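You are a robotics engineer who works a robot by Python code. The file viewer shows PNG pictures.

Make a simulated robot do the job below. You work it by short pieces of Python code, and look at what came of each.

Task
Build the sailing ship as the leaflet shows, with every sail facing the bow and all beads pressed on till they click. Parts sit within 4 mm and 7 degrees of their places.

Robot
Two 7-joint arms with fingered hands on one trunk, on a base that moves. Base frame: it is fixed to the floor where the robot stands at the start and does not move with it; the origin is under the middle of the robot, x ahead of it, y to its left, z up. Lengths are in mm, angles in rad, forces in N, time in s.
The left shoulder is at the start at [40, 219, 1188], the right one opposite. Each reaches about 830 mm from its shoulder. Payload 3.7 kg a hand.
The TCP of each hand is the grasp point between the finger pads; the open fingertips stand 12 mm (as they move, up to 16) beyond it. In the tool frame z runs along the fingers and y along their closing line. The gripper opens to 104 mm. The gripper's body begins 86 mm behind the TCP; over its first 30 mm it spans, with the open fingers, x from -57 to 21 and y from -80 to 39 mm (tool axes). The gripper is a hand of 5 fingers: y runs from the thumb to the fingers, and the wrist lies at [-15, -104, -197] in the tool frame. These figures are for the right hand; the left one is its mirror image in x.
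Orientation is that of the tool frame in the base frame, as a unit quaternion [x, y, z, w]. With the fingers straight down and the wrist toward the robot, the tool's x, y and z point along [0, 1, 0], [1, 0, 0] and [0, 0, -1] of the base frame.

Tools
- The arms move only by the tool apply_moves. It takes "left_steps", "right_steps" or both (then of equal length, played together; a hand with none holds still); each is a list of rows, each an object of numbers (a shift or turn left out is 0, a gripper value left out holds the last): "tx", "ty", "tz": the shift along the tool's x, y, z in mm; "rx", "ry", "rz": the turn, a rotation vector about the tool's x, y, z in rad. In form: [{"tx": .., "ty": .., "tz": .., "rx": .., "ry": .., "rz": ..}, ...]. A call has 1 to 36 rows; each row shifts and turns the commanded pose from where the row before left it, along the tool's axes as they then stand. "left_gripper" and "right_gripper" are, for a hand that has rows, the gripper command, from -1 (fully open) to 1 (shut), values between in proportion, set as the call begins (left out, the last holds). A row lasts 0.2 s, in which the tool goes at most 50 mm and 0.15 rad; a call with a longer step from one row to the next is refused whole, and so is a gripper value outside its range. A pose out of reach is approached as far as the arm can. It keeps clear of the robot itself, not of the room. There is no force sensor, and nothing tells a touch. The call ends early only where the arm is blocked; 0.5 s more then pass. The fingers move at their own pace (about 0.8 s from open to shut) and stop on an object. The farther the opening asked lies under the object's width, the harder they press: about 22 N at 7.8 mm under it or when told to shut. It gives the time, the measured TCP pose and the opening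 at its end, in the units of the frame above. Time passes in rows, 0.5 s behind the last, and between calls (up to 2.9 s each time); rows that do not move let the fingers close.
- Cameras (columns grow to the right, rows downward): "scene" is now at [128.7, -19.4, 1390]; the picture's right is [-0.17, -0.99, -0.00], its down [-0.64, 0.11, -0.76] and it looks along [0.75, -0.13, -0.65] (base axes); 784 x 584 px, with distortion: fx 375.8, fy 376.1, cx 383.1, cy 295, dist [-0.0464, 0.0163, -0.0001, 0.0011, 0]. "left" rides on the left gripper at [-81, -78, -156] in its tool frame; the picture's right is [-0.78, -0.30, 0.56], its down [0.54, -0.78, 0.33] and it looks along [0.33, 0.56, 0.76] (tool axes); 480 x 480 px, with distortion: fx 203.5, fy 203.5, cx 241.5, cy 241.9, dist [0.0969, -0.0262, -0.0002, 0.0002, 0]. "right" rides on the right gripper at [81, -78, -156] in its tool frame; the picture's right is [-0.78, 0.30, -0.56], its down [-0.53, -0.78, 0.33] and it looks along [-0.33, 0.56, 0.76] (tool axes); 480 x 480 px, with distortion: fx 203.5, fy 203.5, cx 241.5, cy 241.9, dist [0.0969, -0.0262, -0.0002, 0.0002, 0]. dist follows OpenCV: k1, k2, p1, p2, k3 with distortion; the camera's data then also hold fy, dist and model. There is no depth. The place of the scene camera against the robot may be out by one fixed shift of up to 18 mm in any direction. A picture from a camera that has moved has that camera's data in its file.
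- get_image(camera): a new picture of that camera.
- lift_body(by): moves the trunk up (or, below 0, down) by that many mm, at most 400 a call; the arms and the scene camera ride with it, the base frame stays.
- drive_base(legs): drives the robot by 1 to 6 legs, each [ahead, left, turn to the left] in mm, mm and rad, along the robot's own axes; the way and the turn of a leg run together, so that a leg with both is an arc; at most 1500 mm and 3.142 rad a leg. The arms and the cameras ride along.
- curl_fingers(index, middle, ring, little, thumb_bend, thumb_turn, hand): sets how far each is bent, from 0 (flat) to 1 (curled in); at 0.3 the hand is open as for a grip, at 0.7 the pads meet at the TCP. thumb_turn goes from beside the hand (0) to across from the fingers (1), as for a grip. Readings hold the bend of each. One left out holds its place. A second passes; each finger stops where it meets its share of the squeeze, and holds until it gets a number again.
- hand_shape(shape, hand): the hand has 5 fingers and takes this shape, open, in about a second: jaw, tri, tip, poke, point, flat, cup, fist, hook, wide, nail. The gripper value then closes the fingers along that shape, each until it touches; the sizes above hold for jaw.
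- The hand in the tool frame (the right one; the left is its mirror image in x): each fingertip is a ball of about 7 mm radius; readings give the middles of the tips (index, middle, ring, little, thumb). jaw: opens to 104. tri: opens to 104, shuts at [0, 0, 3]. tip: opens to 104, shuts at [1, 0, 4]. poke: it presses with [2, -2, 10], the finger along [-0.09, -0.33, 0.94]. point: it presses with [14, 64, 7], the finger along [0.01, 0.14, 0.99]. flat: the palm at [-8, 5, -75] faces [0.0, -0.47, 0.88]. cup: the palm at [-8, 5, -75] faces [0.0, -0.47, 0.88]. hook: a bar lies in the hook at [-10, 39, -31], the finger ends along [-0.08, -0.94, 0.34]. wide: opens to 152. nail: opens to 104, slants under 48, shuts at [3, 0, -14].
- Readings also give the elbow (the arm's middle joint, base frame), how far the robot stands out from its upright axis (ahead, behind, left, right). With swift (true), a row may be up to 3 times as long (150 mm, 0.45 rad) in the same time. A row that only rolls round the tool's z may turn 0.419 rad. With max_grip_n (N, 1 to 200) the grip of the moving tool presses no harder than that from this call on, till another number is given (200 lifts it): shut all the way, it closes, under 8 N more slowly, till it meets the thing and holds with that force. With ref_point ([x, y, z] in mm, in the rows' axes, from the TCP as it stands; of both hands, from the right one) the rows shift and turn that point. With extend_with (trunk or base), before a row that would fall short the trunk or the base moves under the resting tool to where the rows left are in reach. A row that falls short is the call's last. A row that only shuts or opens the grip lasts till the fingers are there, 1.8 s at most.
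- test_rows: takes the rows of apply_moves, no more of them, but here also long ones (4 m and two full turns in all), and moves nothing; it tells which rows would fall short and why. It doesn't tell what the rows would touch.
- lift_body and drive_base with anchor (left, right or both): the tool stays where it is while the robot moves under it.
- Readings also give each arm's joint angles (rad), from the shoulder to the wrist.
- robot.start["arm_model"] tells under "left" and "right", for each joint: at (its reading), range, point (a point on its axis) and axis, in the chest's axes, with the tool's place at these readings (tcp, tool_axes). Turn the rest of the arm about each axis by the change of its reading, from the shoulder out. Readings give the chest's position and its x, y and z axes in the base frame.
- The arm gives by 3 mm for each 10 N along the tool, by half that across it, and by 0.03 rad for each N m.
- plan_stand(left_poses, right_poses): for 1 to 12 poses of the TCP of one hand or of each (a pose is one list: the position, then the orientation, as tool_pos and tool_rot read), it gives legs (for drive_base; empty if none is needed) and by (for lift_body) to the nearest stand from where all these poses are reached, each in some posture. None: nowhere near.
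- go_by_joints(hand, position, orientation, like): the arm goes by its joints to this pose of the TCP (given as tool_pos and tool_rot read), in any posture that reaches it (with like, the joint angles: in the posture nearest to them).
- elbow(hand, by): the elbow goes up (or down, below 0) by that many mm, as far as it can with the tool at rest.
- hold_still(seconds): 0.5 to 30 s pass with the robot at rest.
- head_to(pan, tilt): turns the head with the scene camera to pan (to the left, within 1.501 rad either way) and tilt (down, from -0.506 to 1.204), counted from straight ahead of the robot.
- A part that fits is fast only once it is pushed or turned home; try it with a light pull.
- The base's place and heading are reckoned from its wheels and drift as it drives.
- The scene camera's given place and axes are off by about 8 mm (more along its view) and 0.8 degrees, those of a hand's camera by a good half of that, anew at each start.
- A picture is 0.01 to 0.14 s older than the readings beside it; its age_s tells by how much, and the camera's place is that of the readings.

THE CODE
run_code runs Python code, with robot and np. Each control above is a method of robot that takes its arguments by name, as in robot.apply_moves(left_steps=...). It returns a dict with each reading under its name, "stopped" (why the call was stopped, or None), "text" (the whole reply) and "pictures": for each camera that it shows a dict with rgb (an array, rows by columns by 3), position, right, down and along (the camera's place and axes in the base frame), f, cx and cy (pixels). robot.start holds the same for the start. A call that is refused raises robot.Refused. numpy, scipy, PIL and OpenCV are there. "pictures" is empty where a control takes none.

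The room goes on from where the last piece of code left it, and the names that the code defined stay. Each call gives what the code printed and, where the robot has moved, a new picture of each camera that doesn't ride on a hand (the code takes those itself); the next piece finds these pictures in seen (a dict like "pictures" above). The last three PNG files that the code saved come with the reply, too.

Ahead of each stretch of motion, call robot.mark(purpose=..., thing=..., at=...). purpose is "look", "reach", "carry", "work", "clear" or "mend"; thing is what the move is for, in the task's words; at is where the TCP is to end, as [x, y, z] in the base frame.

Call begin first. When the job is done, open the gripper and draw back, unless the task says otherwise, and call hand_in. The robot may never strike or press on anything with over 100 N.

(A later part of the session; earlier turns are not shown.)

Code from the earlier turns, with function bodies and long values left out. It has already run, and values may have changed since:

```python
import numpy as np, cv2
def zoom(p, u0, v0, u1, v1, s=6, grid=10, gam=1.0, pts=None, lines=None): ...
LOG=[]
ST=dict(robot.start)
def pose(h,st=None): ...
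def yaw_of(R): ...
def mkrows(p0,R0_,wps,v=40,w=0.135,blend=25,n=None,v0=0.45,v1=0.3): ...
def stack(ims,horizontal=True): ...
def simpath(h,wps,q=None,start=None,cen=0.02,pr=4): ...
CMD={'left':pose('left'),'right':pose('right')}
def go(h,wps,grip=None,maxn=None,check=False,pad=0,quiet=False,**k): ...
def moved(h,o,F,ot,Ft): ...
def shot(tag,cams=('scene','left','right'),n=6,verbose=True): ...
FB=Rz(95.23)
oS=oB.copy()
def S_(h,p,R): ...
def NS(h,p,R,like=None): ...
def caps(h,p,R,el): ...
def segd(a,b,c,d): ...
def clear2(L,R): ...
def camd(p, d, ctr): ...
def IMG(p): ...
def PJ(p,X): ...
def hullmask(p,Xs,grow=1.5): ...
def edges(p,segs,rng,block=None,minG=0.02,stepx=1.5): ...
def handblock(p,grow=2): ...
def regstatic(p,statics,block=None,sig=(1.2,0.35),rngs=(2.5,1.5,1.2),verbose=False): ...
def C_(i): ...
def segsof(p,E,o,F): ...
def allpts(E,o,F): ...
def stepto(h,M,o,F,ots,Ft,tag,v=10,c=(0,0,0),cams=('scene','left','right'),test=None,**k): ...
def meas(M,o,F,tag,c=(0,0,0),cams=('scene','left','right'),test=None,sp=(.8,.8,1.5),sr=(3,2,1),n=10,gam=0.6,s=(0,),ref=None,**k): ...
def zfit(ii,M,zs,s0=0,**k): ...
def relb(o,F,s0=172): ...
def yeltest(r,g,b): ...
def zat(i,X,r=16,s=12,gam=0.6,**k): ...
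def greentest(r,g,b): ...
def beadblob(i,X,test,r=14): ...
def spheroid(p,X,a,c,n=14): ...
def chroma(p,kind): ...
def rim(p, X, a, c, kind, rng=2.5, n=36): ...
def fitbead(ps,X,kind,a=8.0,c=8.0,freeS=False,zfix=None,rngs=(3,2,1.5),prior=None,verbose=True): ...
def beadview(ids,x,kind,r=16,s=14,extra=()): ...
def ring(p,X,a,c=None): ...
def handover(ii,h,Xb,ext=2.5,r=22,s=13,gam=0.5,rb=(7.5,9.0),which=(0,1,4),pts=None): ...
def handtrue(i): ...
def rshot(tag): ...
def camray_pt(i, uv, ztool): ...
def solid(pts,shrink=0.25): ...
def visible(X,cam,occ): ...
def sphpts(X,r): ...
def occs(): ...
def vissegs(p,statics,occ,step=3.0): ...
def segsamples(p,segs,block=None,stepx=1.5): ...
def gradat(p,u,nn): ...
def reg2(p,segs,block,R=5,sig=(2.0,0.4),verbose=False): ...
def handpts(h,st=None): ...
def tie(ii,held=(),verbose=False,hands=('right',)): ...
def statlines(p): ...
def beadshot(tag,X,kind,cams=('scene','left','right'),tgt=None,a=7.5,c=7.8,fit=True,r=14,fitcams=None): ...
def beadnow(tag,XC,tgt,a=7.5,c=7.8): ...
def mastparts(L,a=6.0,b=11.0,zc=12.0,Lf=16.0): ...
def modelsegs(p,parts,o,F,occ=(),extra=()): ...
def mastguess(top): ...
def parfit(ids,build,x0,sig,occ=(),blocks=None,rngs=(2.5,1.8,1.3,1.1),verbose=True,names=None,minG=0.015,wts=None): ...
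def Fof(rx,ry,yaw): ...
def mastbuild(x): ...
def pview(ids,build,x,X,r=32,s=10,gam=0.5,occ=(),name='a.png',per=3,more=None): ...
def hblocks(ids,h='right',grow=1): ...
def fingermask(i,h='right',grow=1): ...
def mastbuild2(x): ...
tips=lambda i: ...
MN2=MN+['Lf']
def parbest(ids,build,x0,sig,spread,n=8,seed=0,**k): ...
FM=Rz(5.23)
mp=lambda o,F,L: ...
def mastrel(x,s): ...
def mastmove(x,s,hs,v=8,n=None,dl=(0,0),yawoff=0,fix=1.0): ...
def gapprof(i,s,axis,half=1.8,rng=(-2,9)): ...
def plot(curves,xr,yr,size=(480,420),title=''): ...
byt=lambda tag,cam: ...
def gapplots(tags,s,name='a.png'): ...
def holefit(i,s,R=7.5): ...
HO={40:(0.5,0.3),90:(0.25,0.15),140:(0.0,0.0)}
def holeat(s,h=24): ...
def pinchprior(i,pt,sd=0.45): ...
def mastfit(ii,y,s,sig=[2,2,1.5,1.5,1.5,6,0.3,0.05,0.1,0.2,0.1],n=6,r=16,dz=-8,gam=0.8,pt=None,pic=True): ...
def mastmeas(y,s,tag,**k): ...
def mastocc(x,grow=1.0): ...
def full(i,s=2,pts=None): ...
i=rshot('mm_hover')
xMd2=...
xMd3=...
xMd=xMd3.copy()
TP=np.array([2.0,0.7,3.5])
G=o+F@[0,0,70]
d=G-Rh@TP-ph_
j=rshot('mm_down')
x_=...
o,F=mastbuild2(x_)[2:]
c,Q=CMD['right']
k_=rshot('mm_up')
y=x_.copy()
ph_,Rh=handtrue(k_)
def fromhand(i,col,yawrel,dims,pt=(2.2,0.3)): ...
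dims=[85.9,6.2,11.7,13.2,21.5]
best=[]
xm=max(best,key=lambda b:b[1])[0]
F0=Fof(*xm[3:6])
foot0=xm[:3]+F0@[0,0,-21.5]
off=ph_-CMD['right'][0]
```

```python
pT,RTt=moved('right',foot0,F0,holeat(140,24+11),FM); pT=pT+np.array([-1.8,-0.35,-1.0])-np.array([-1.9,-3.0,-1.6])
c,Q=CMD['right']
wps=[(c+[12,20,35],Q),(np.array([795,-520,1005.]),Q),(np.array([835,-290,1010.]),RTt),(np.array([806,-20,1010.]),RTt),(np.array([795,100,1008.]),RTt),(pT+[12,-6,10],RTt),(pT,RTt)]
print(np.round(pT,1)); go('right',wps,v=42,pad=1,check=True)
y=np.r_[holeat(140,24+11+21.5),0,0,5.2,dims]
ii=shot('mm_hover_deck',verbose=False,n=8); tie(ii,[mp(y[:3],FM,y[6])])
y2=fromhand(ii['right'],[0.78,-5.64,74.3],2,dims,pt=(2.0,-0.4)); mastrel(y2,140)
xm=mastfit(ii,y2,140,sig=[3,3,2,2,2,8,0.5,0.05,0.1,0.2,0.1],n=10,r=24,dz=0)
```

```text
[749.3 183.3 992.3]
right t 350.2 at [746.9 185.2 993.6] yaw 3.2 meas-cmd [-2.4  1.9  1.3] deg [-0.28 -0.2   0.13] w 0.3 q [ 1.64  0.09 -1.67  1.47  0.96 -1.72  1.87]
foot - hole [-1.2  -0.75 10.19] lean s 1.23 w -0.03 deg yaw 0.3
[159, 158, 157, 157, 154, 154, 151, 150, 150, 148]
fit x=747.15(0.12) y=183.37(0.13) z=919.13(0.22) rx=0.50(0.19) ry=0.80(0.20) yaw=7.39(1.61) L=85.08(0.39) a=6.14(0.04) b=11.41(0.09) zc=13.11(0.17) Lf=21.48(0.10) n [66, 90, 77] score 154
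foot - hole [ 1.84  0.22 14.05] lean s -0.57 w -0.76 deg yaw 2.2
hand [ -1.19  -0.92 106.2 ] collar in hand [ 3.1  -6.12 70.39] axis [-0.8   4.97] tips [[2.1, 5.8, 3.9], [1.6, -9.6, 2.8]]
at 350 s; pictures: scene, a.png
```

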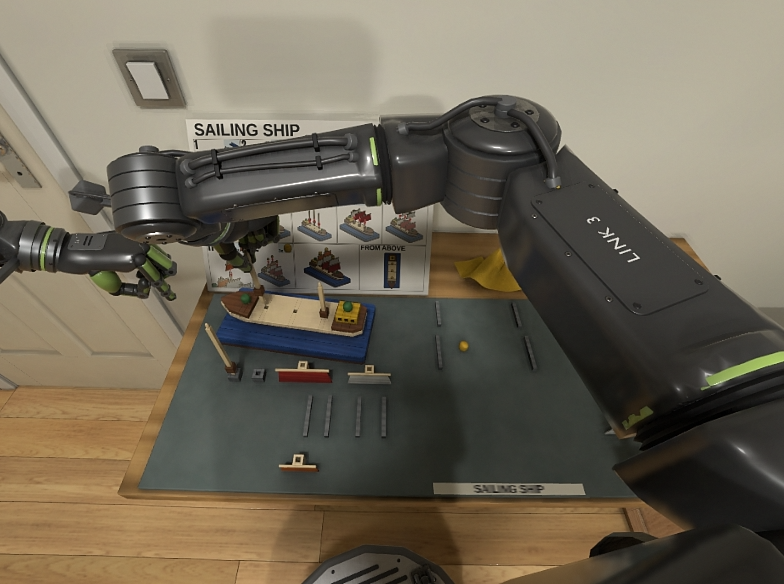

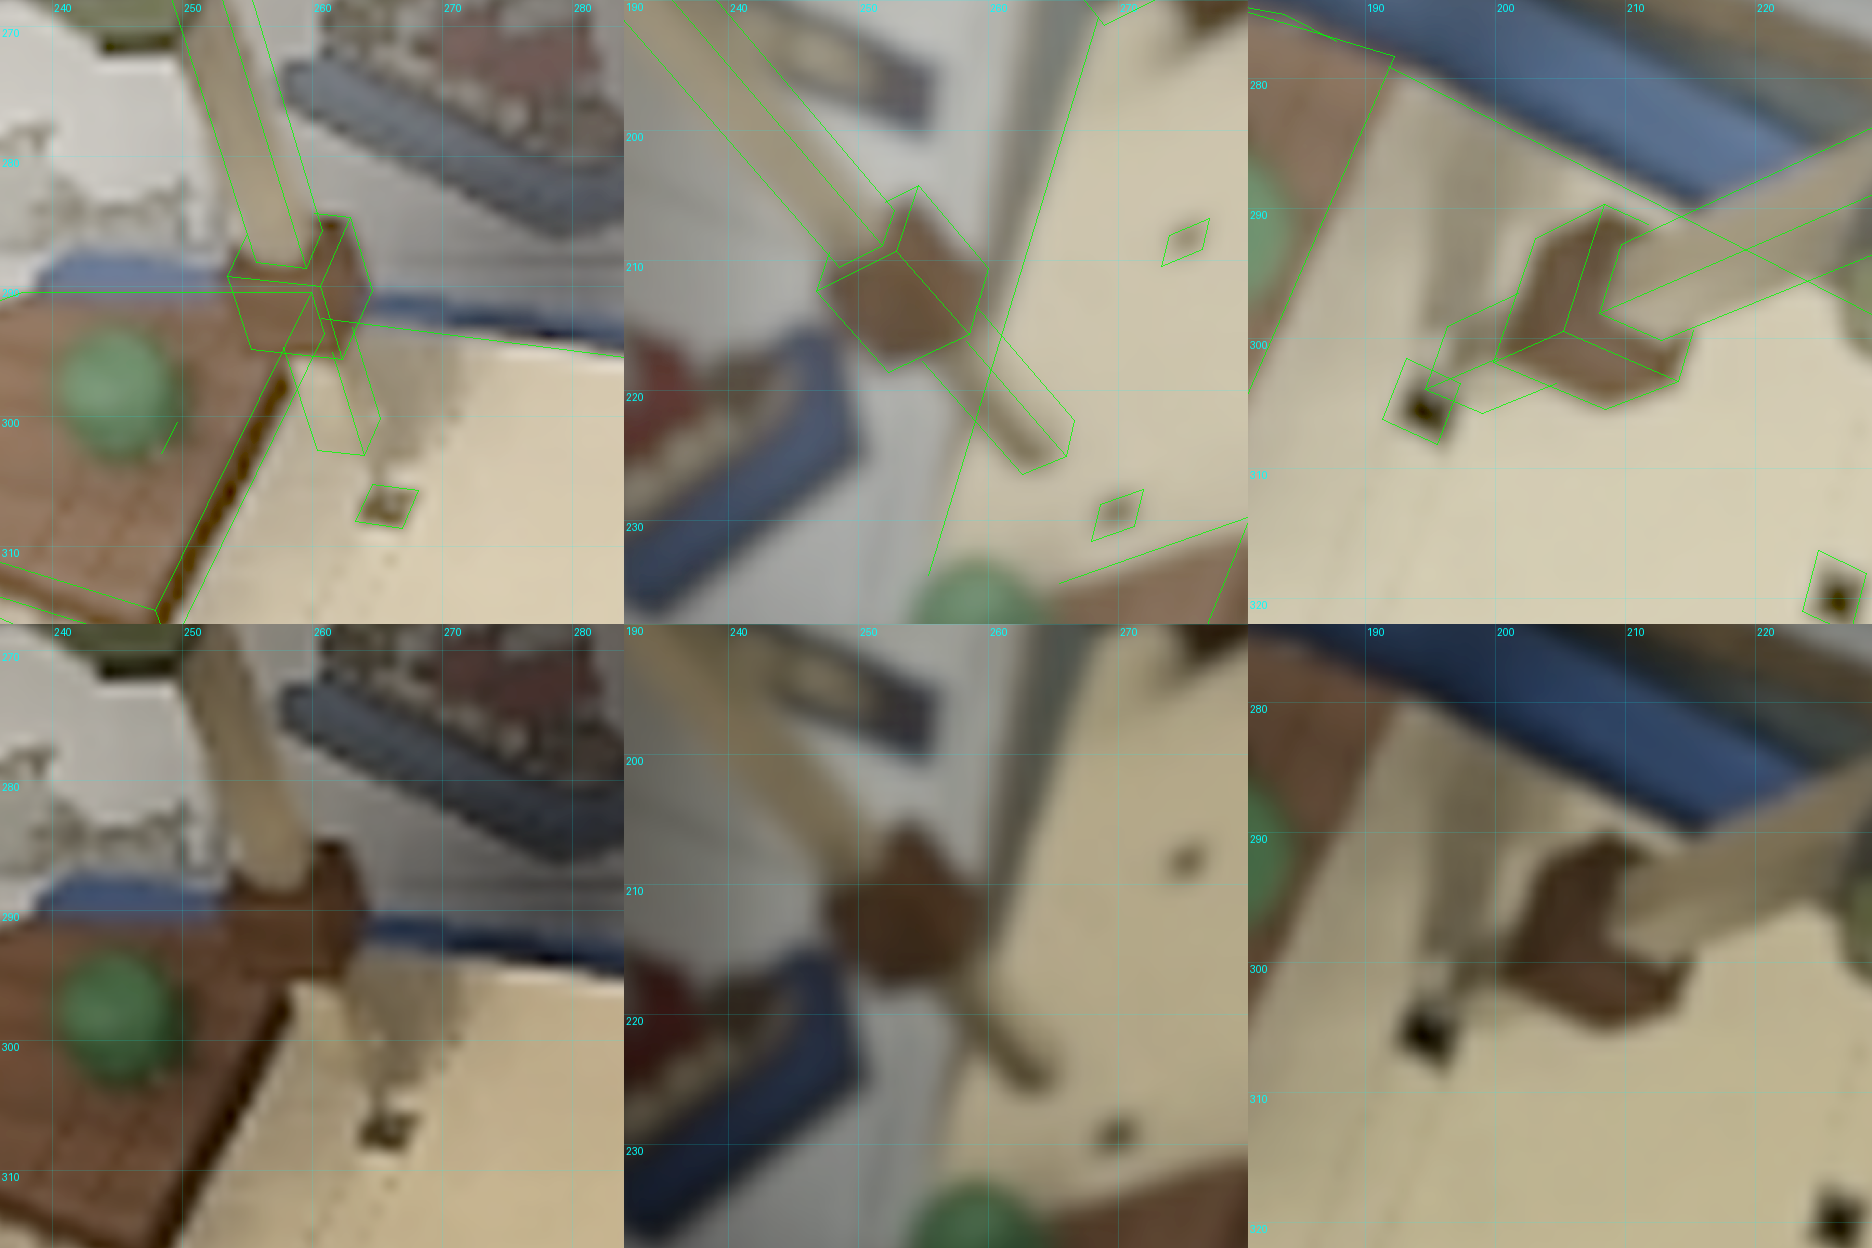

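```python
for s in (90,140):
    r={c_:holefit(ii[c_],s) for c_ in ii}; print(s,{c_:np.round(v[:4],2).tolist() for c_,v in r.items()})
r={c_:holefit(ii[c_],140) for c_ in ii}; dh=(r['scene'][:2]+r['right'][:2])/2-[0.1,0.15]; HO[140]=tuple(np.array(HO[140])+dh); print(HO)
y=mastmove(xm,140,[6,1.8],v=8,fix=0.8)
xm,ii=mastmeas(y,140,'mm_2')
```

```text
90 {'scene': [0.08, -0.21, 6.09, 6.78], 'left': [-1.25, -0.17, 6.48, 4.84], 'right': [-0.91, 0.24, 5.65, 5.29]}
140 {'scene': [0.18, -0.55, 6.52, 6.63], 'left': [-0.86, -0.32, 5.73, 4.9], 'right': [-0.88, 0.46, 5.63, 1.06]}
{40: (0.5, 0.3), 90: (0.25, 0.15), 140: (np.float64(-0.4510307561159078), np.float64(-0.19698914259385267))}
right t 352.1 at [744.4 180.7 979.9] yaw 1.5 meas-cmd [-4.5 -1.  -0.2] deg [-0.2  -0.14  0.14] w 0.0 q [ 1.62  0.08 -1.69  1.47  0.94 -1.73  1.91]
[155, 154, 154, 153, 153, 150]
fit x=746.49(0.14) y=180.84(0.14) z=907.34(0.25) rx=0.63(0.21) ry=-1.41(0.21) yaw=32.42(1.08) L=85.26(0.27) a=6.05(0.05) b=11.47(0.09) zc=13.02(0.18) Lf=21.48(0.10) n [74, 94, 72] score 153
foot - hole [-0.19  0.47  2.27] lean s -0.50 w 1.46 deg yaw 27.2
hand [-2.69  1.48 95.52] collar in hand [ 3.57 -5.67 71.51] axis [-1.56  3.37] tips [[2.7, 1.9, 3.0], [-2.1, -6.8, 1.4]]
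at 352 s; pictures: scene, a.png
```

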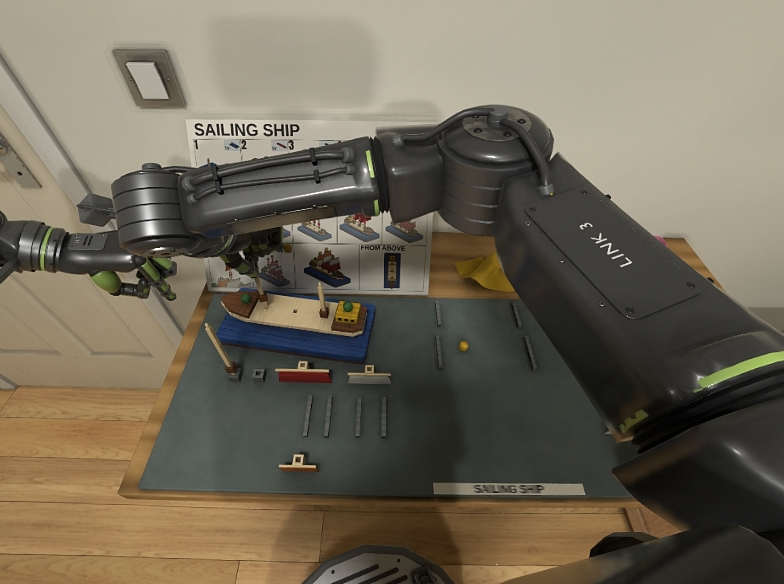

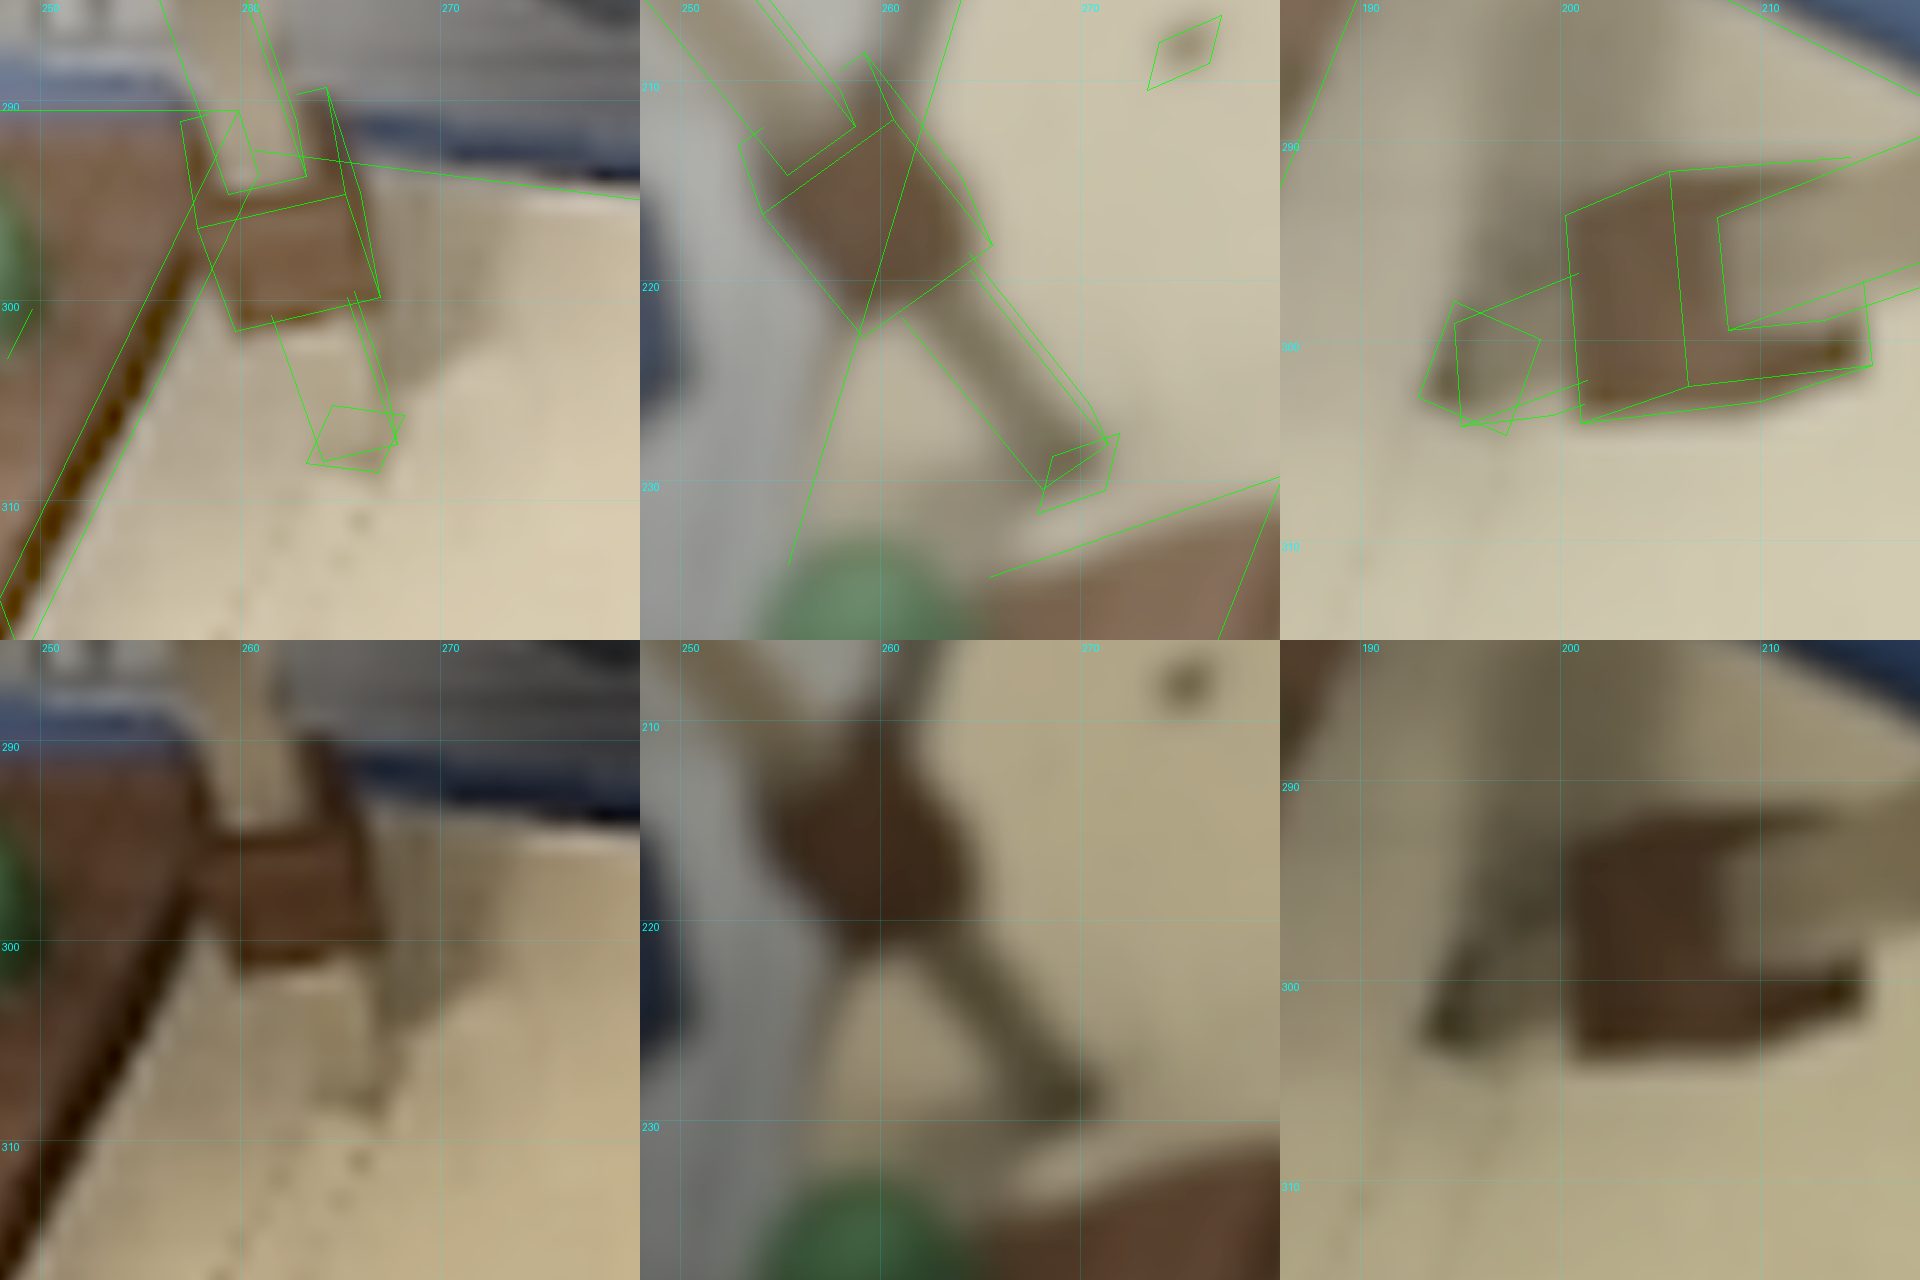

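```python
ims=[];im2=[]
for tg in ('mm_up','mm_hover_deck','mm_2'):
    i=byt(tg,'right'); p=C_(i); ims.append(zoom(p,205,250,275,320,s=9,gam=0.5,lines=[ring(p,t,7) for t in tips(i)]))
    if tg!='mm_up':
        j=byt(tg,'left'); im2.append(zat(j,tips(i)[0],r=32,s=10,gam=0.5,lines=[ring(C_(j),t,7) for t in tips(i)]))
    print(tg,LOG[i]['st']['right_bend'],LOG[i]['st']['right_width'],LOG[i]['st']['right_fingertips'])
im2.append(zat(ii['scene'],tips(i)[0],r=25,s=12,gam=0.5))
stack([stack(ims),stack(im2)],horizontal=False).save('a.png')
```

```text
mm_up [0.69, 1.0, 1.0, 1.0, 0.68, 1.0] 1.3 [[2.1, 5.8, 3.9], [-7.6, -2.7, -59.1], [-24.8, -4.6, -65.1], [-36.8, -5.8, -69.5], [0.1, -10.2, 1.2]]
mm_hover_deck [0.69, 1.0, 1.0, 1.0, 0.68, 1.0] 0.3 [[2.1, 5.8, 3.9], [-7.6, -2.7, -59.1], [-24.6, -3.9, -65.6], [-37.4, -5.1, -70.5], [1.6, -9.6, 2.8]]
mm_2 [0.71, 1.0, 1.0, 1.0, 0.69, 1.0] 0.0 [[2.7, 1.9, 3.0], [-7.6, -2.7, -59.1], [-26.5, -4.3, -65.8], [-37.4, -5.1, -70.5], [-2.1, -6.8, 1.4]]
at 352 s; pictures: a.png
```

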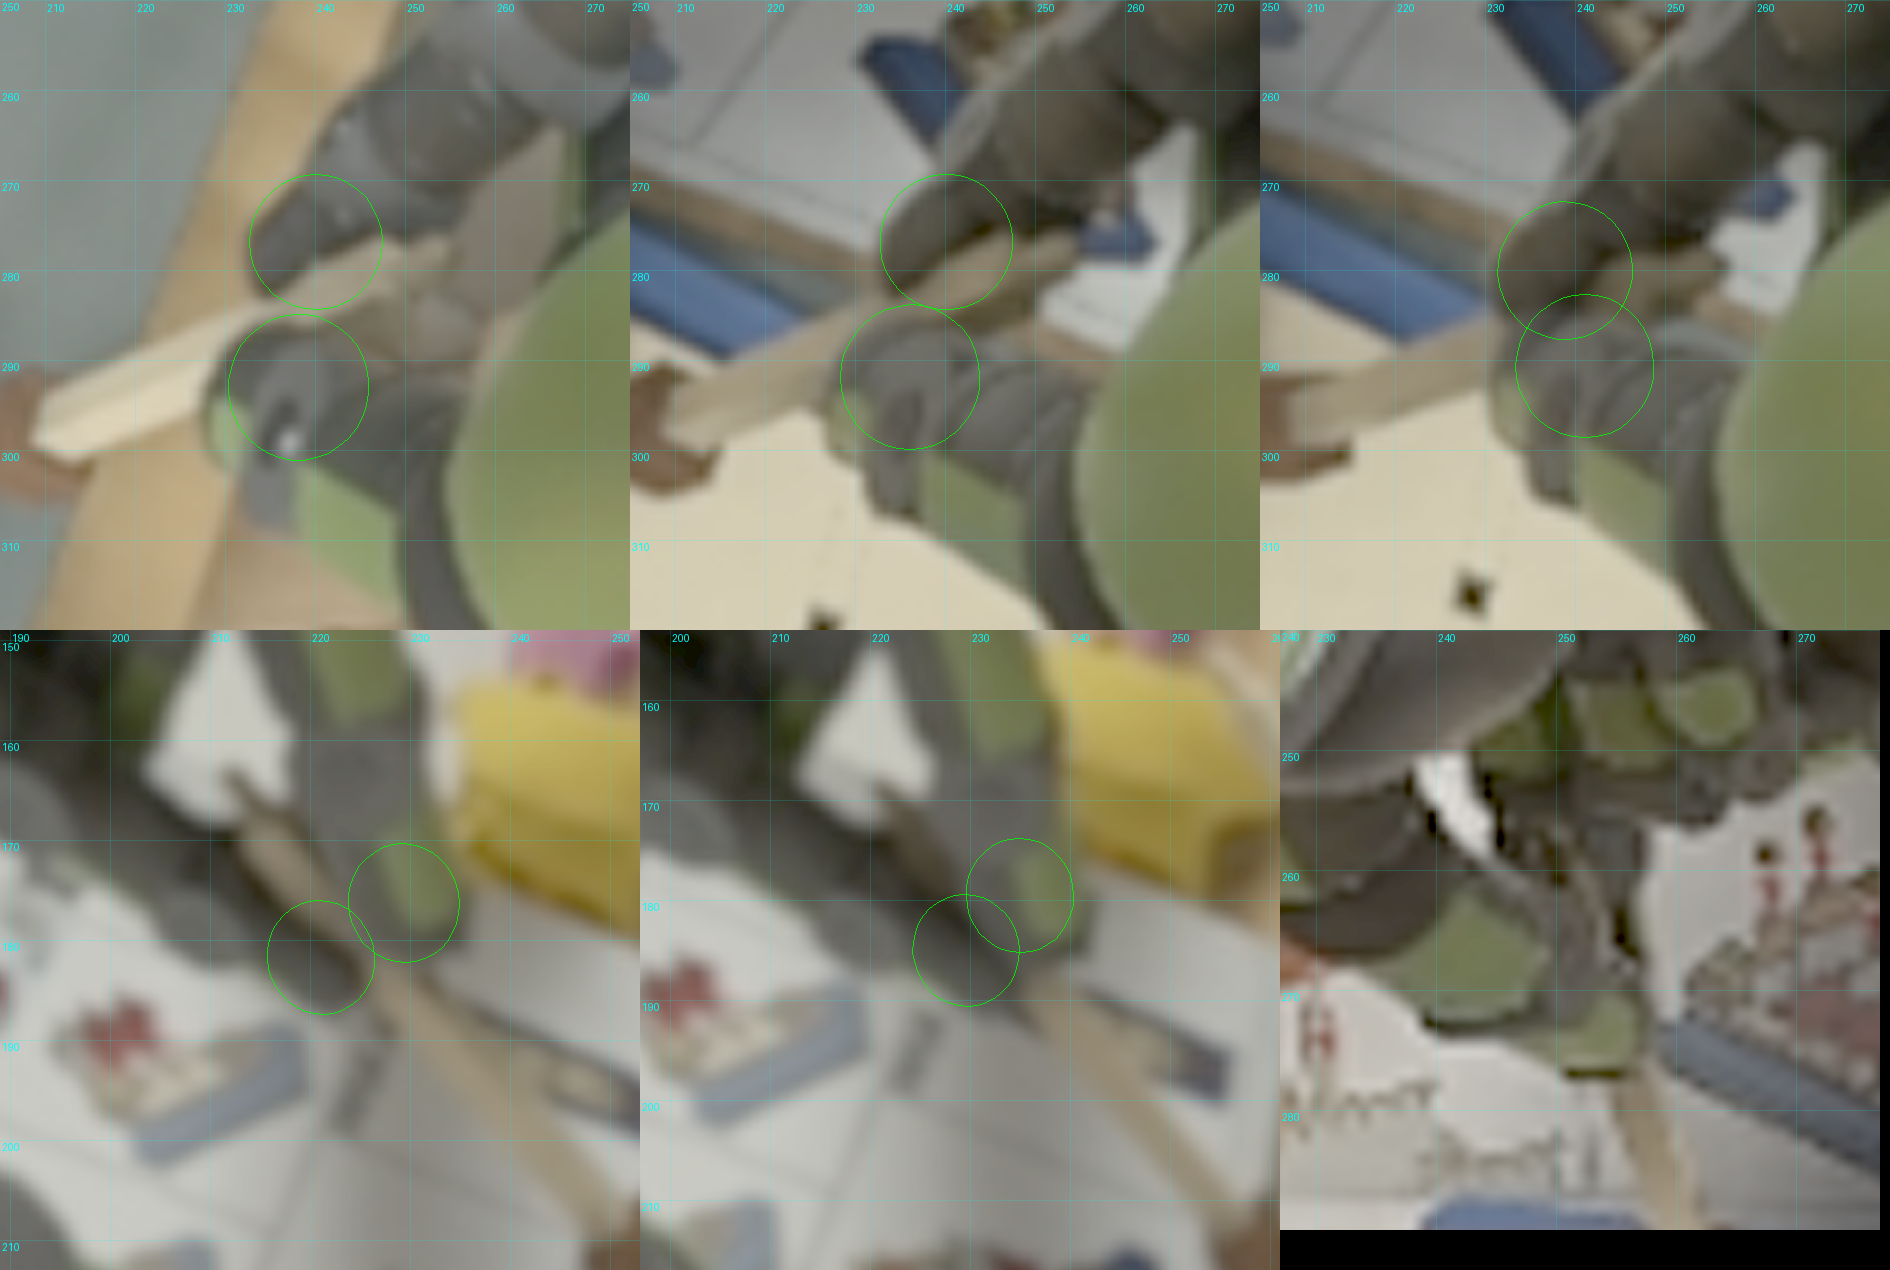

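```python
o,F=np.array(xm[:3]),Fof(*xm[3:6]); foot=o+F@[0,0,-21.5]
pT,RTt=moved('right',foot,F,holeat(140,24+4),FM); print(np.round(pT,1),yaw_of(RTt))
q=simpath('right',[(pT,RTt),(pT-[0,0,26],RTt)],pr=2)
print([np.round(j['range'],2) for j in robot.start['arm_model']['right']['joints']] if 'joints' in robot.start['arm_model']['right'] else robot.start['arm_model']['right'].keys())
print(clear2(caps('left',*pose('left'),np.array(ST['left_elbow'])),caps('right',pT-[0,0,26],RTt,np.array(ST['right_elbow']))))
print(robot.test_rows(right_steps=mkrows(*CMD['right'],[(pT,RTt),(pT-[0,0,26],RTt)],v=10))['text'])
```

```text
[751.9 180.9 981.8] -25.827164335122273
[744. 181. 980.] 1 [ 1.62  0.08 -1.7   1.46  0.95 -1.72  1.91] err 0.0 elbow [ 713. -113. 1201.]
[746. 181. 980.] -4 [ 1.63  0.04 -1.71  1.4   0.99 -1.76  1.97] err 0.0 elbow [ 707. -103. 1203.]
[748. 181. 981.] -10 [ 1.64  0.   -1.72  1.33  1.04 -1.79  2.03] err 0.0 elbow [ 700.  -94. 1206.]
[749. 181. 981.] -16 [ 1.65 -0.03 -1.74  1.25  1.09 -1.82  2.08] err 0.0 elbow [ 692.  -84. 1209.]
[751. 181. 981.] -21 [ 1.66 -0.07 -1.76  1.17  1.15 -1.84  2.13] err 0.0 elbow [ 685.  -75. 1211.]
[752. 181. 973.] -25 [ 1.65 -0.1  -1.79  1.11  1.19 -1.84  2.18] err 0.0 elbow [ 678.  -68. 1209.]
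[752. 181. 956.] -26 [ 1.64 -0.11 -1.83  1.1   1.2  -1.8   2.2 ] err 0.0 elbow [ 676.  -65. 1203.]
dict_keys(['at', 'range', 'point', 'axis', 'slides', 'tcp', 'tool_axes'])
(27, 3, 4)
every row is in reach
right fingertips at the last pose, as now bent (base frame): [[752.0, 182.0, 952.0], [739.0, 176.0, 1014.0], [730.0, 161.0, 1020.0], [724.0, 151.0, 1025.0], [741.0, 181.0, 953.0]]
at 352 s; pictures: scene
```

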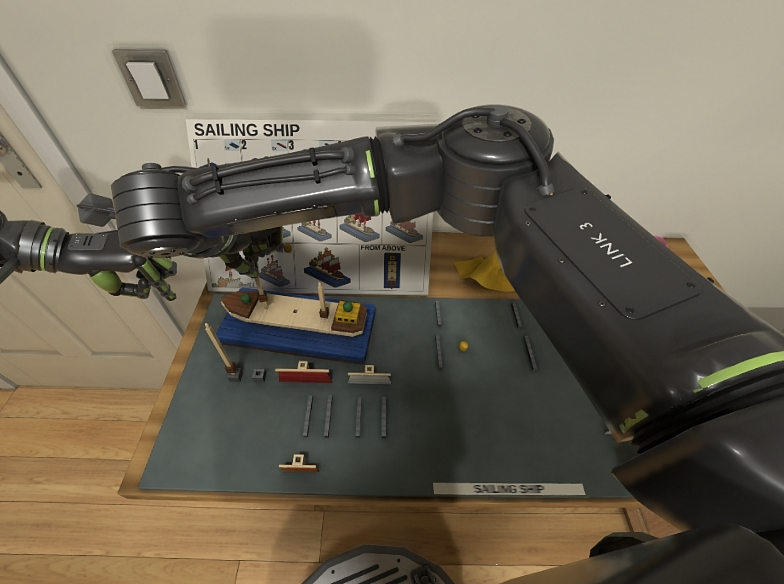

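```python
c,Q=CMD['right']
go('right',[(c+[0,0,2.5],Q),(pT+[0,0,0.5],RTt)],n=6,blend=1,pad=1)
y=np.r_[holeat(140,24+4.5+21.5),0,0,5.2,xm[6:]]
xm,ii=mastmeas(y,140,'mm_3',sig=[3,3,2,2,2,10,0.3,0.05,0.1,0.2,0.1],n=8)
```

```text
right t 353.8 at [746.6 179.7 982.2] yaw -25.8 meas-cmd [-5.3 -1.2 -0.1] deg [-0.38 -0.47  0.02] w 0.0 q [ 1.57 -0.09 -1.64  1.14  1.03 -1.95  2.15]
[189, 186, 183, 150, 132, 109, 108, 105]
fit x=745.88(0.11) y=178.84(0.14) z=909.19(0.24) rx=-0.19(0.21) ry=1.60(0.18) yaw=-1.35(1.27) L=84.92(0.28) a=6.01(0.04) b=11.34(0.09) zc=13.08(0.18) Lf=21.48(0.10) n [75, 97, 80] score 186
foot - hole [-2.34  2.41  4.12] lean s 0.04 w -1.61 deg yaw -6.6
hand [-5.3  -0.63 95.19] collar in hand [ 2.75 -8.06 69.19] axis [-0.33  5.03] tips [[2.7, 1.9, 3.0], [-1.2, -6.2, 2.5]]
at 354 s; pictures: scene, a.png
```

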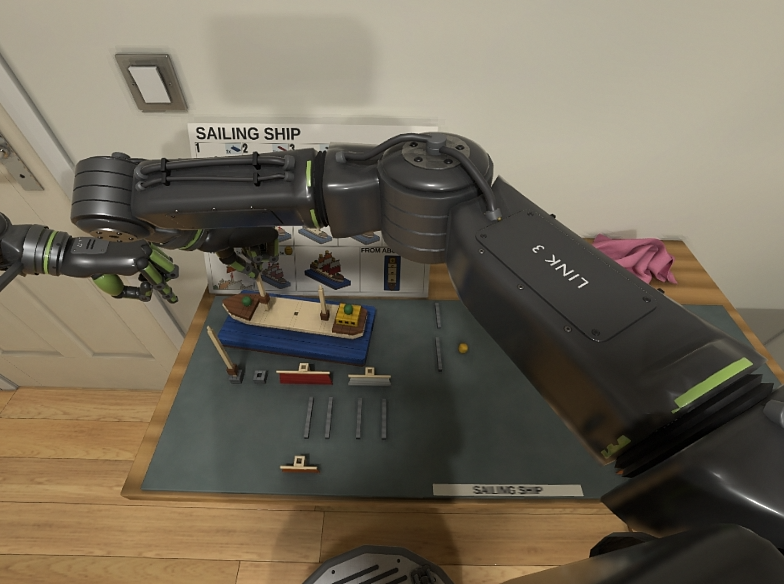

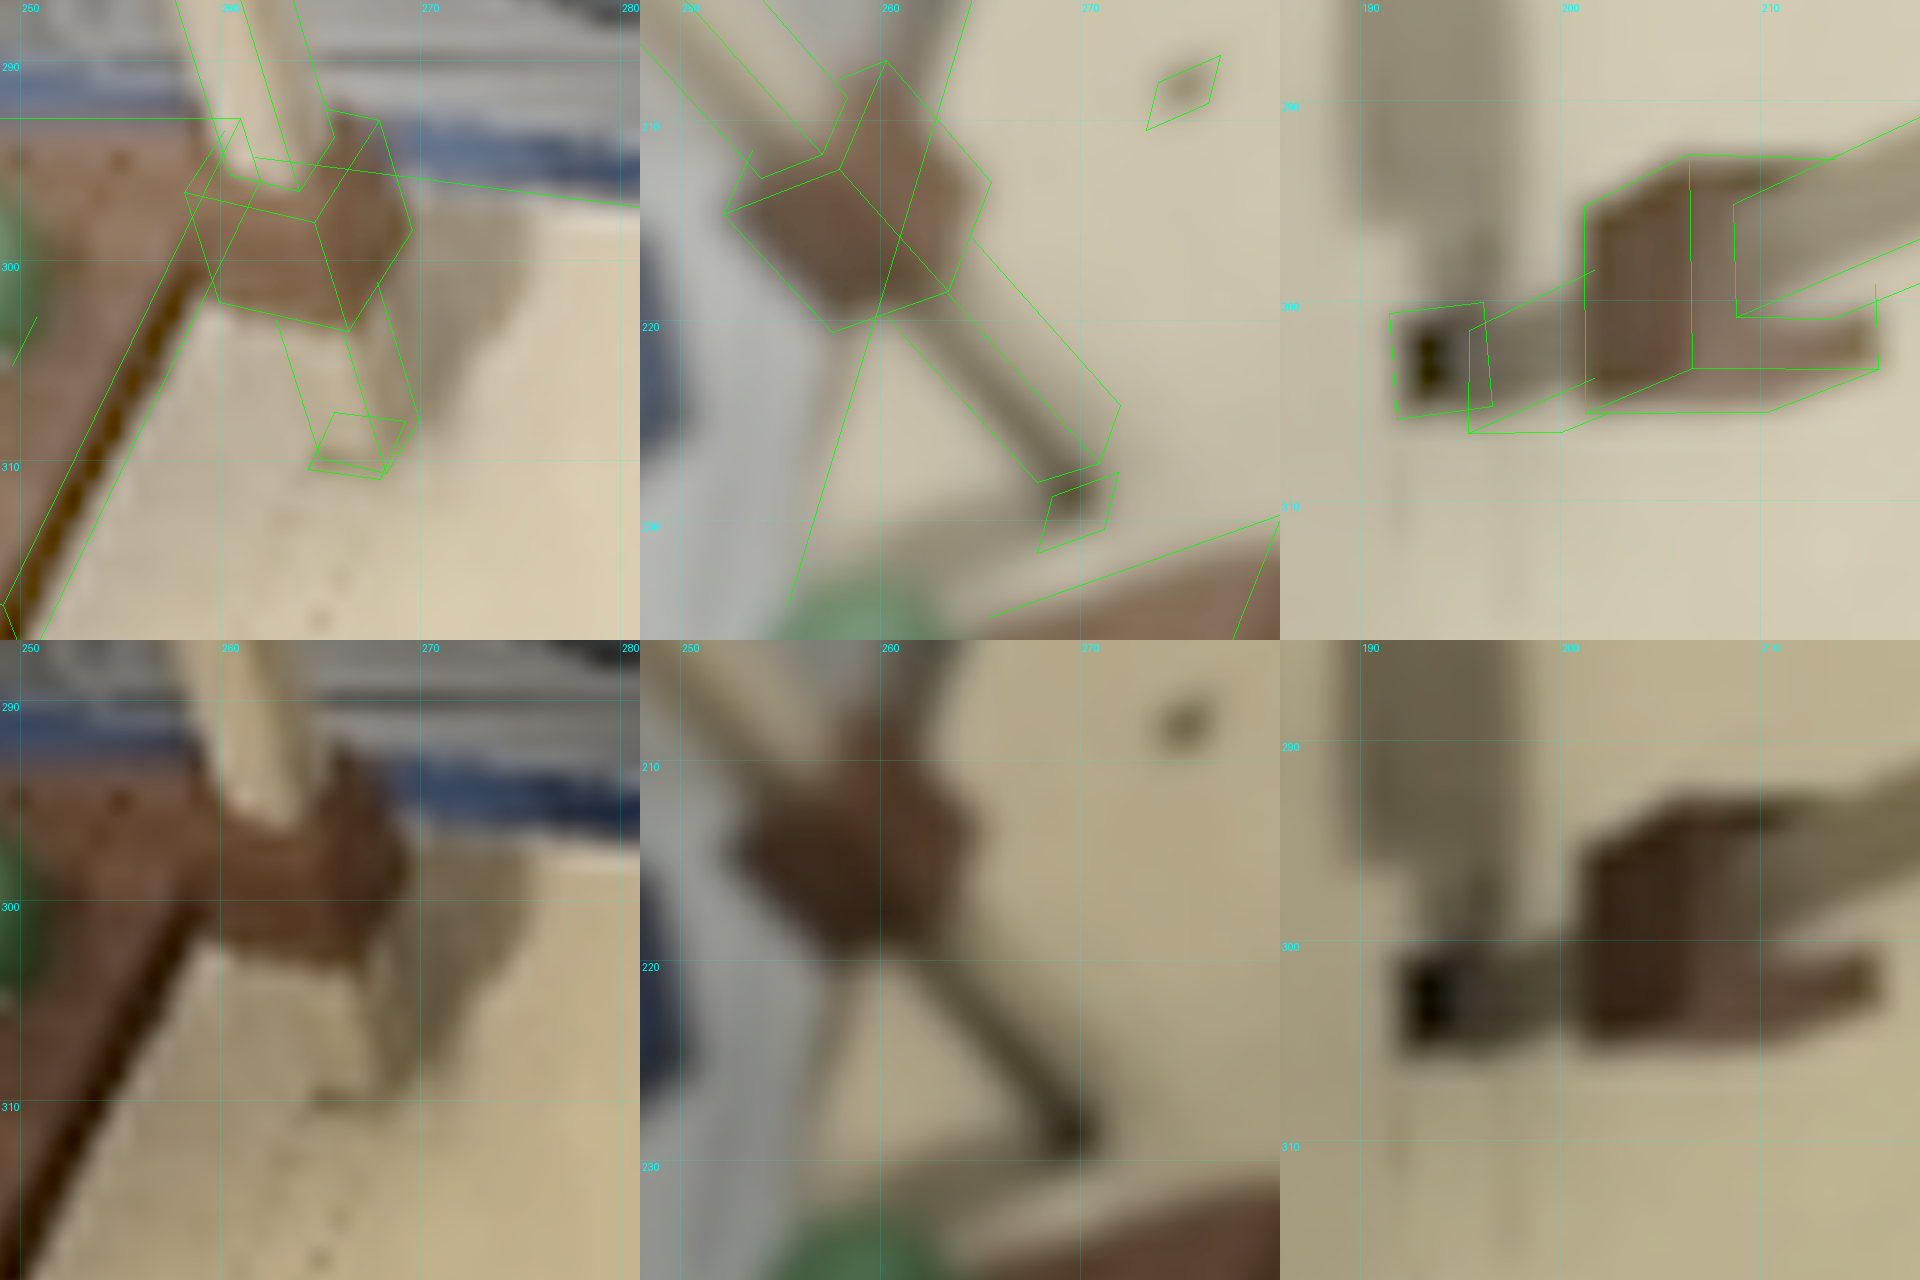

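```python
y=mastmove(xm,140,[3.0],n=2,fix=0.9)
xm,ii=mastmeas(y,140,'mm_4',sig=[3,3,2,2,2,10,0.3,0.05,0.1,0.2,0.1],n=6)
```

```text
right t 354.6 at [747.9 184.2 981.6] yaw -19.9 meas-cmd [-3.6  0.7  0.3] deg [-0.07 -0.25  0.08] w 0.0 q [ 1.58 -0.06 -1.66  1.21  0.99 -1.91  2.11]
[178, 178, 177, 177, 176, 175]
fit x=747.52(0.11) y=182.79(0.13) z=908.17(0.26) rx=0.34(0.22) ry=-0.03(0.18) yaw=-0.29(1.28) L=84.66(0.29) a=5.95(0.04) b=11.28(0.09) zc=13.37(0.18) Lf=21.49(0.10) n [71, 92, 87] score 179
foot - hole [ 1.59 -0.21  3.08] lean s -0.34 w 0.06 deg yaw -5.5
hand [-2.49 -0.83 94.16] collar in hand [ 3.85 -7.92 69.14] axis [-0.77  4.76] tips [[2.9, 2.1, 4.1], [-1.2, -7.5, 1.7]]
at 355 s; pictures: scene, a.png
```

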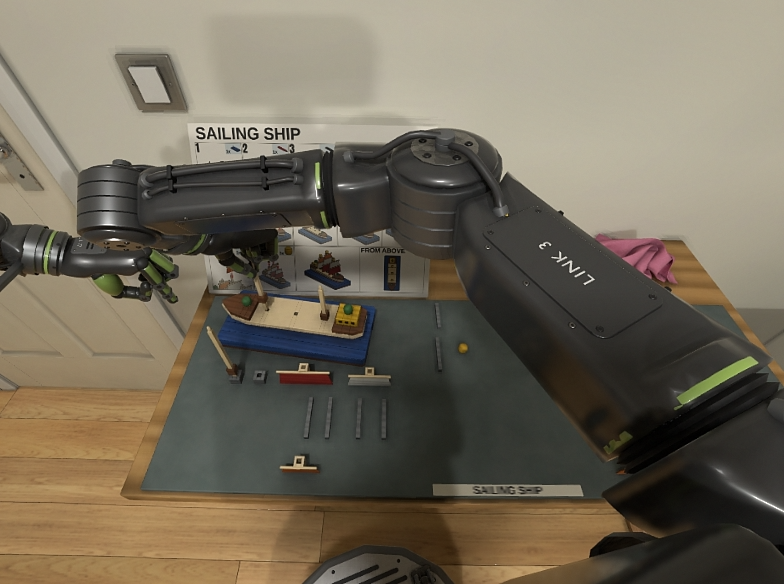

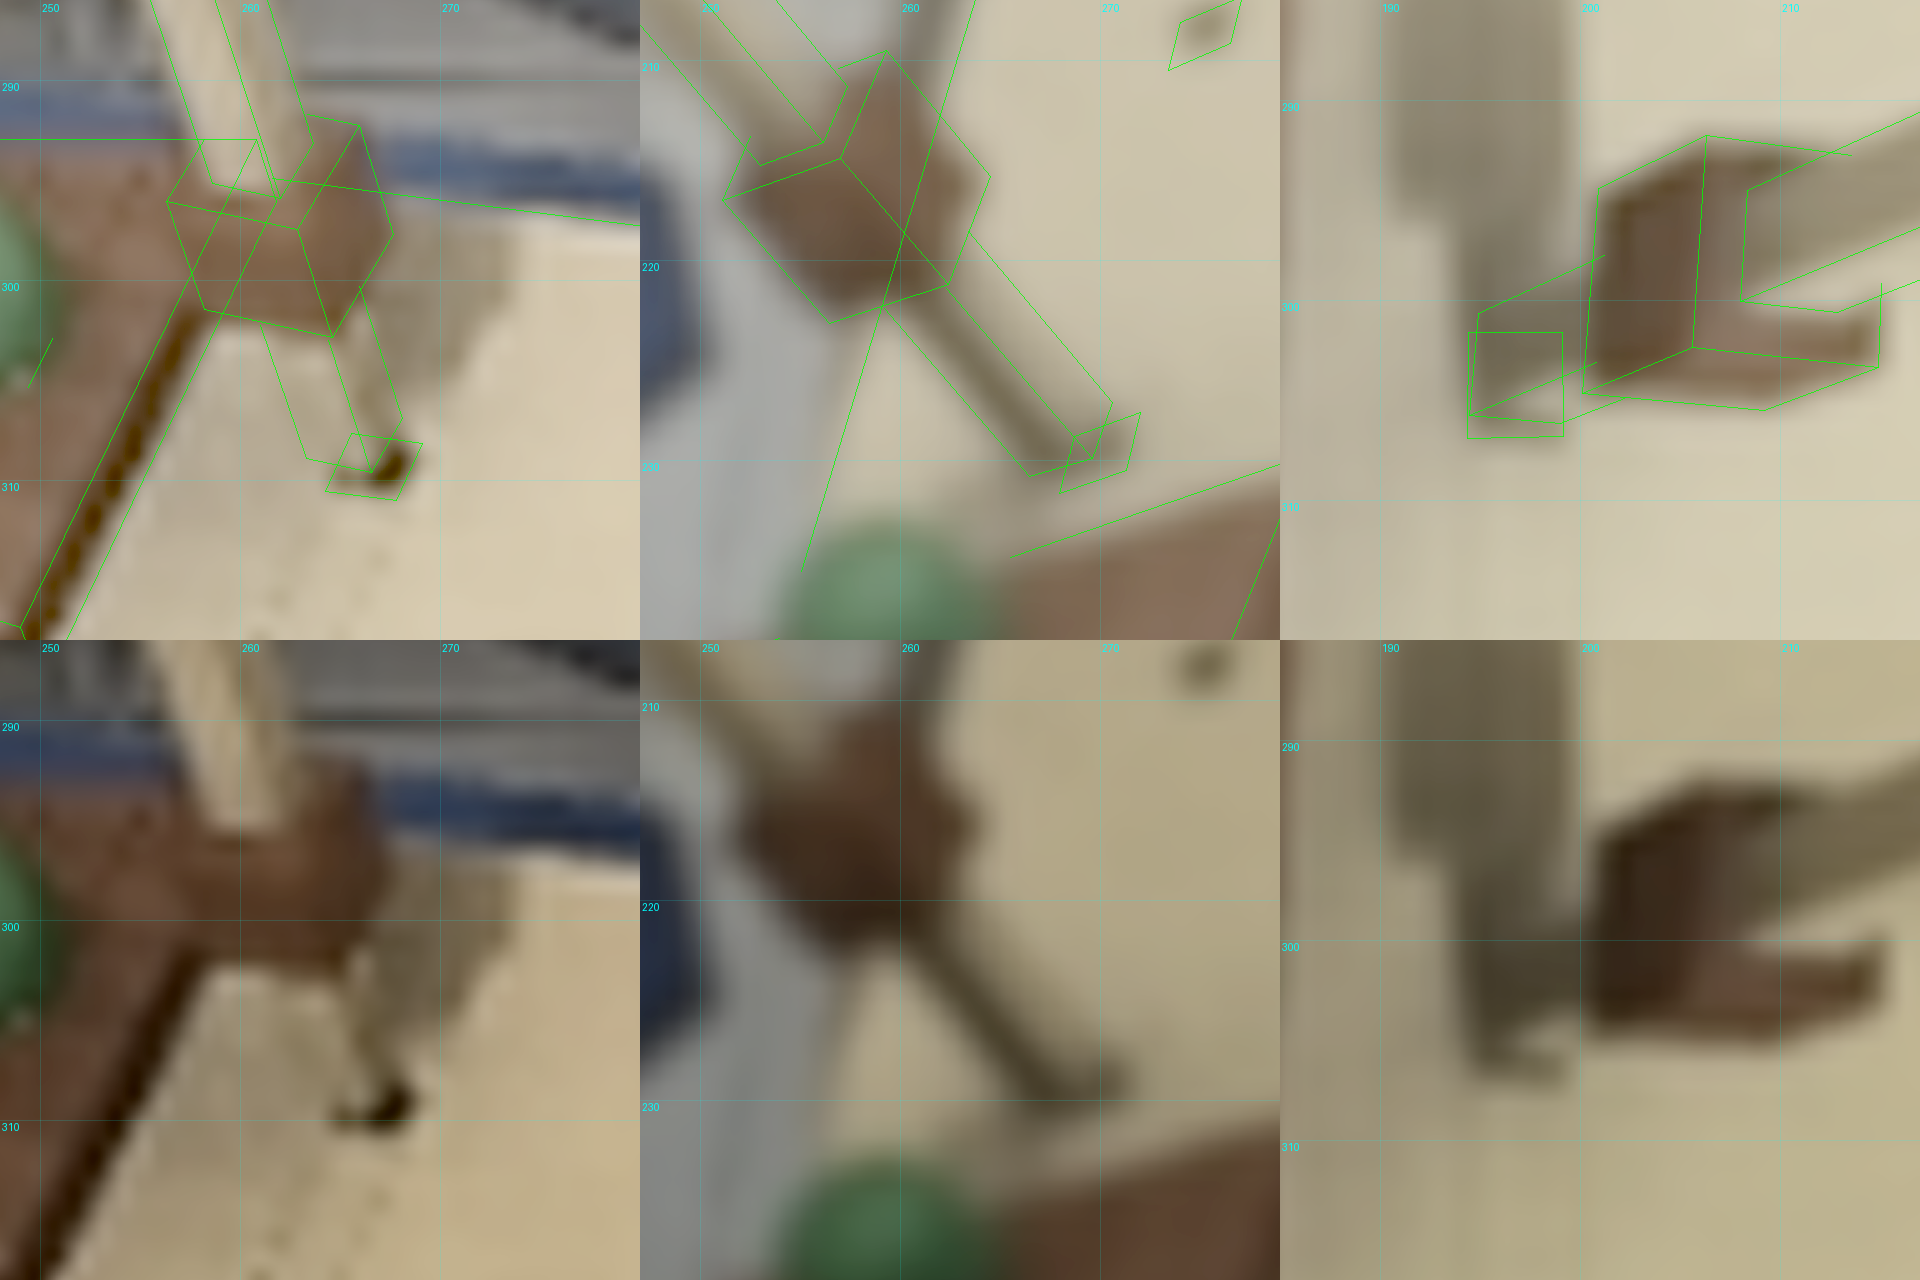

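```python
xm[3:5]*=0.0+1
y=mastmove(xm,140,[1.5],n=1,fix=1.0,yawoff=1.5)
xm,ii=mastmeas(y,140,'mm_5',sig=[3,3,2,2,2,10,0.3,0.05,0.1,0.2,0.1],n=6)
```

```text
right t 355.2 at [748.4 180.9 979.5] yaw -13.0 meas-cmd [-2.9 -2.1 -0.2] deg [-0.09 -0.4  -0.07] w 0.0 q [ 1.58 -0.01 -1.66  1.3   0.96 -1.86  2.05]
[175, 173, 173, 172, 172, 170]
fit x=747.92(0.11) y=180.97(0.13) z=907.68(0.29) rx=-0.18(0.19) ry=0.18(0.20) yaw=6.50(1.26) L=84.59(0.27) a=5.90(0.05) b=11.19(0.08) zc=13.59(0.19) Lf=21.49(0.10) n [64, 88, 89] score 175
foot - hole [-0.45 -0.34  2.59] lean s 0.17 w -0.20 deg yaw 1.3
hand [-4.05 -1.64 93.59] collar in hand [ 3.85 -8.14 69.03] axis [-0.4   4.96] tips [[2.9, 2.1, 4.1], [-1.2, -7.5, 1.7]]
at 355 s; pictures: scene, a.png
```

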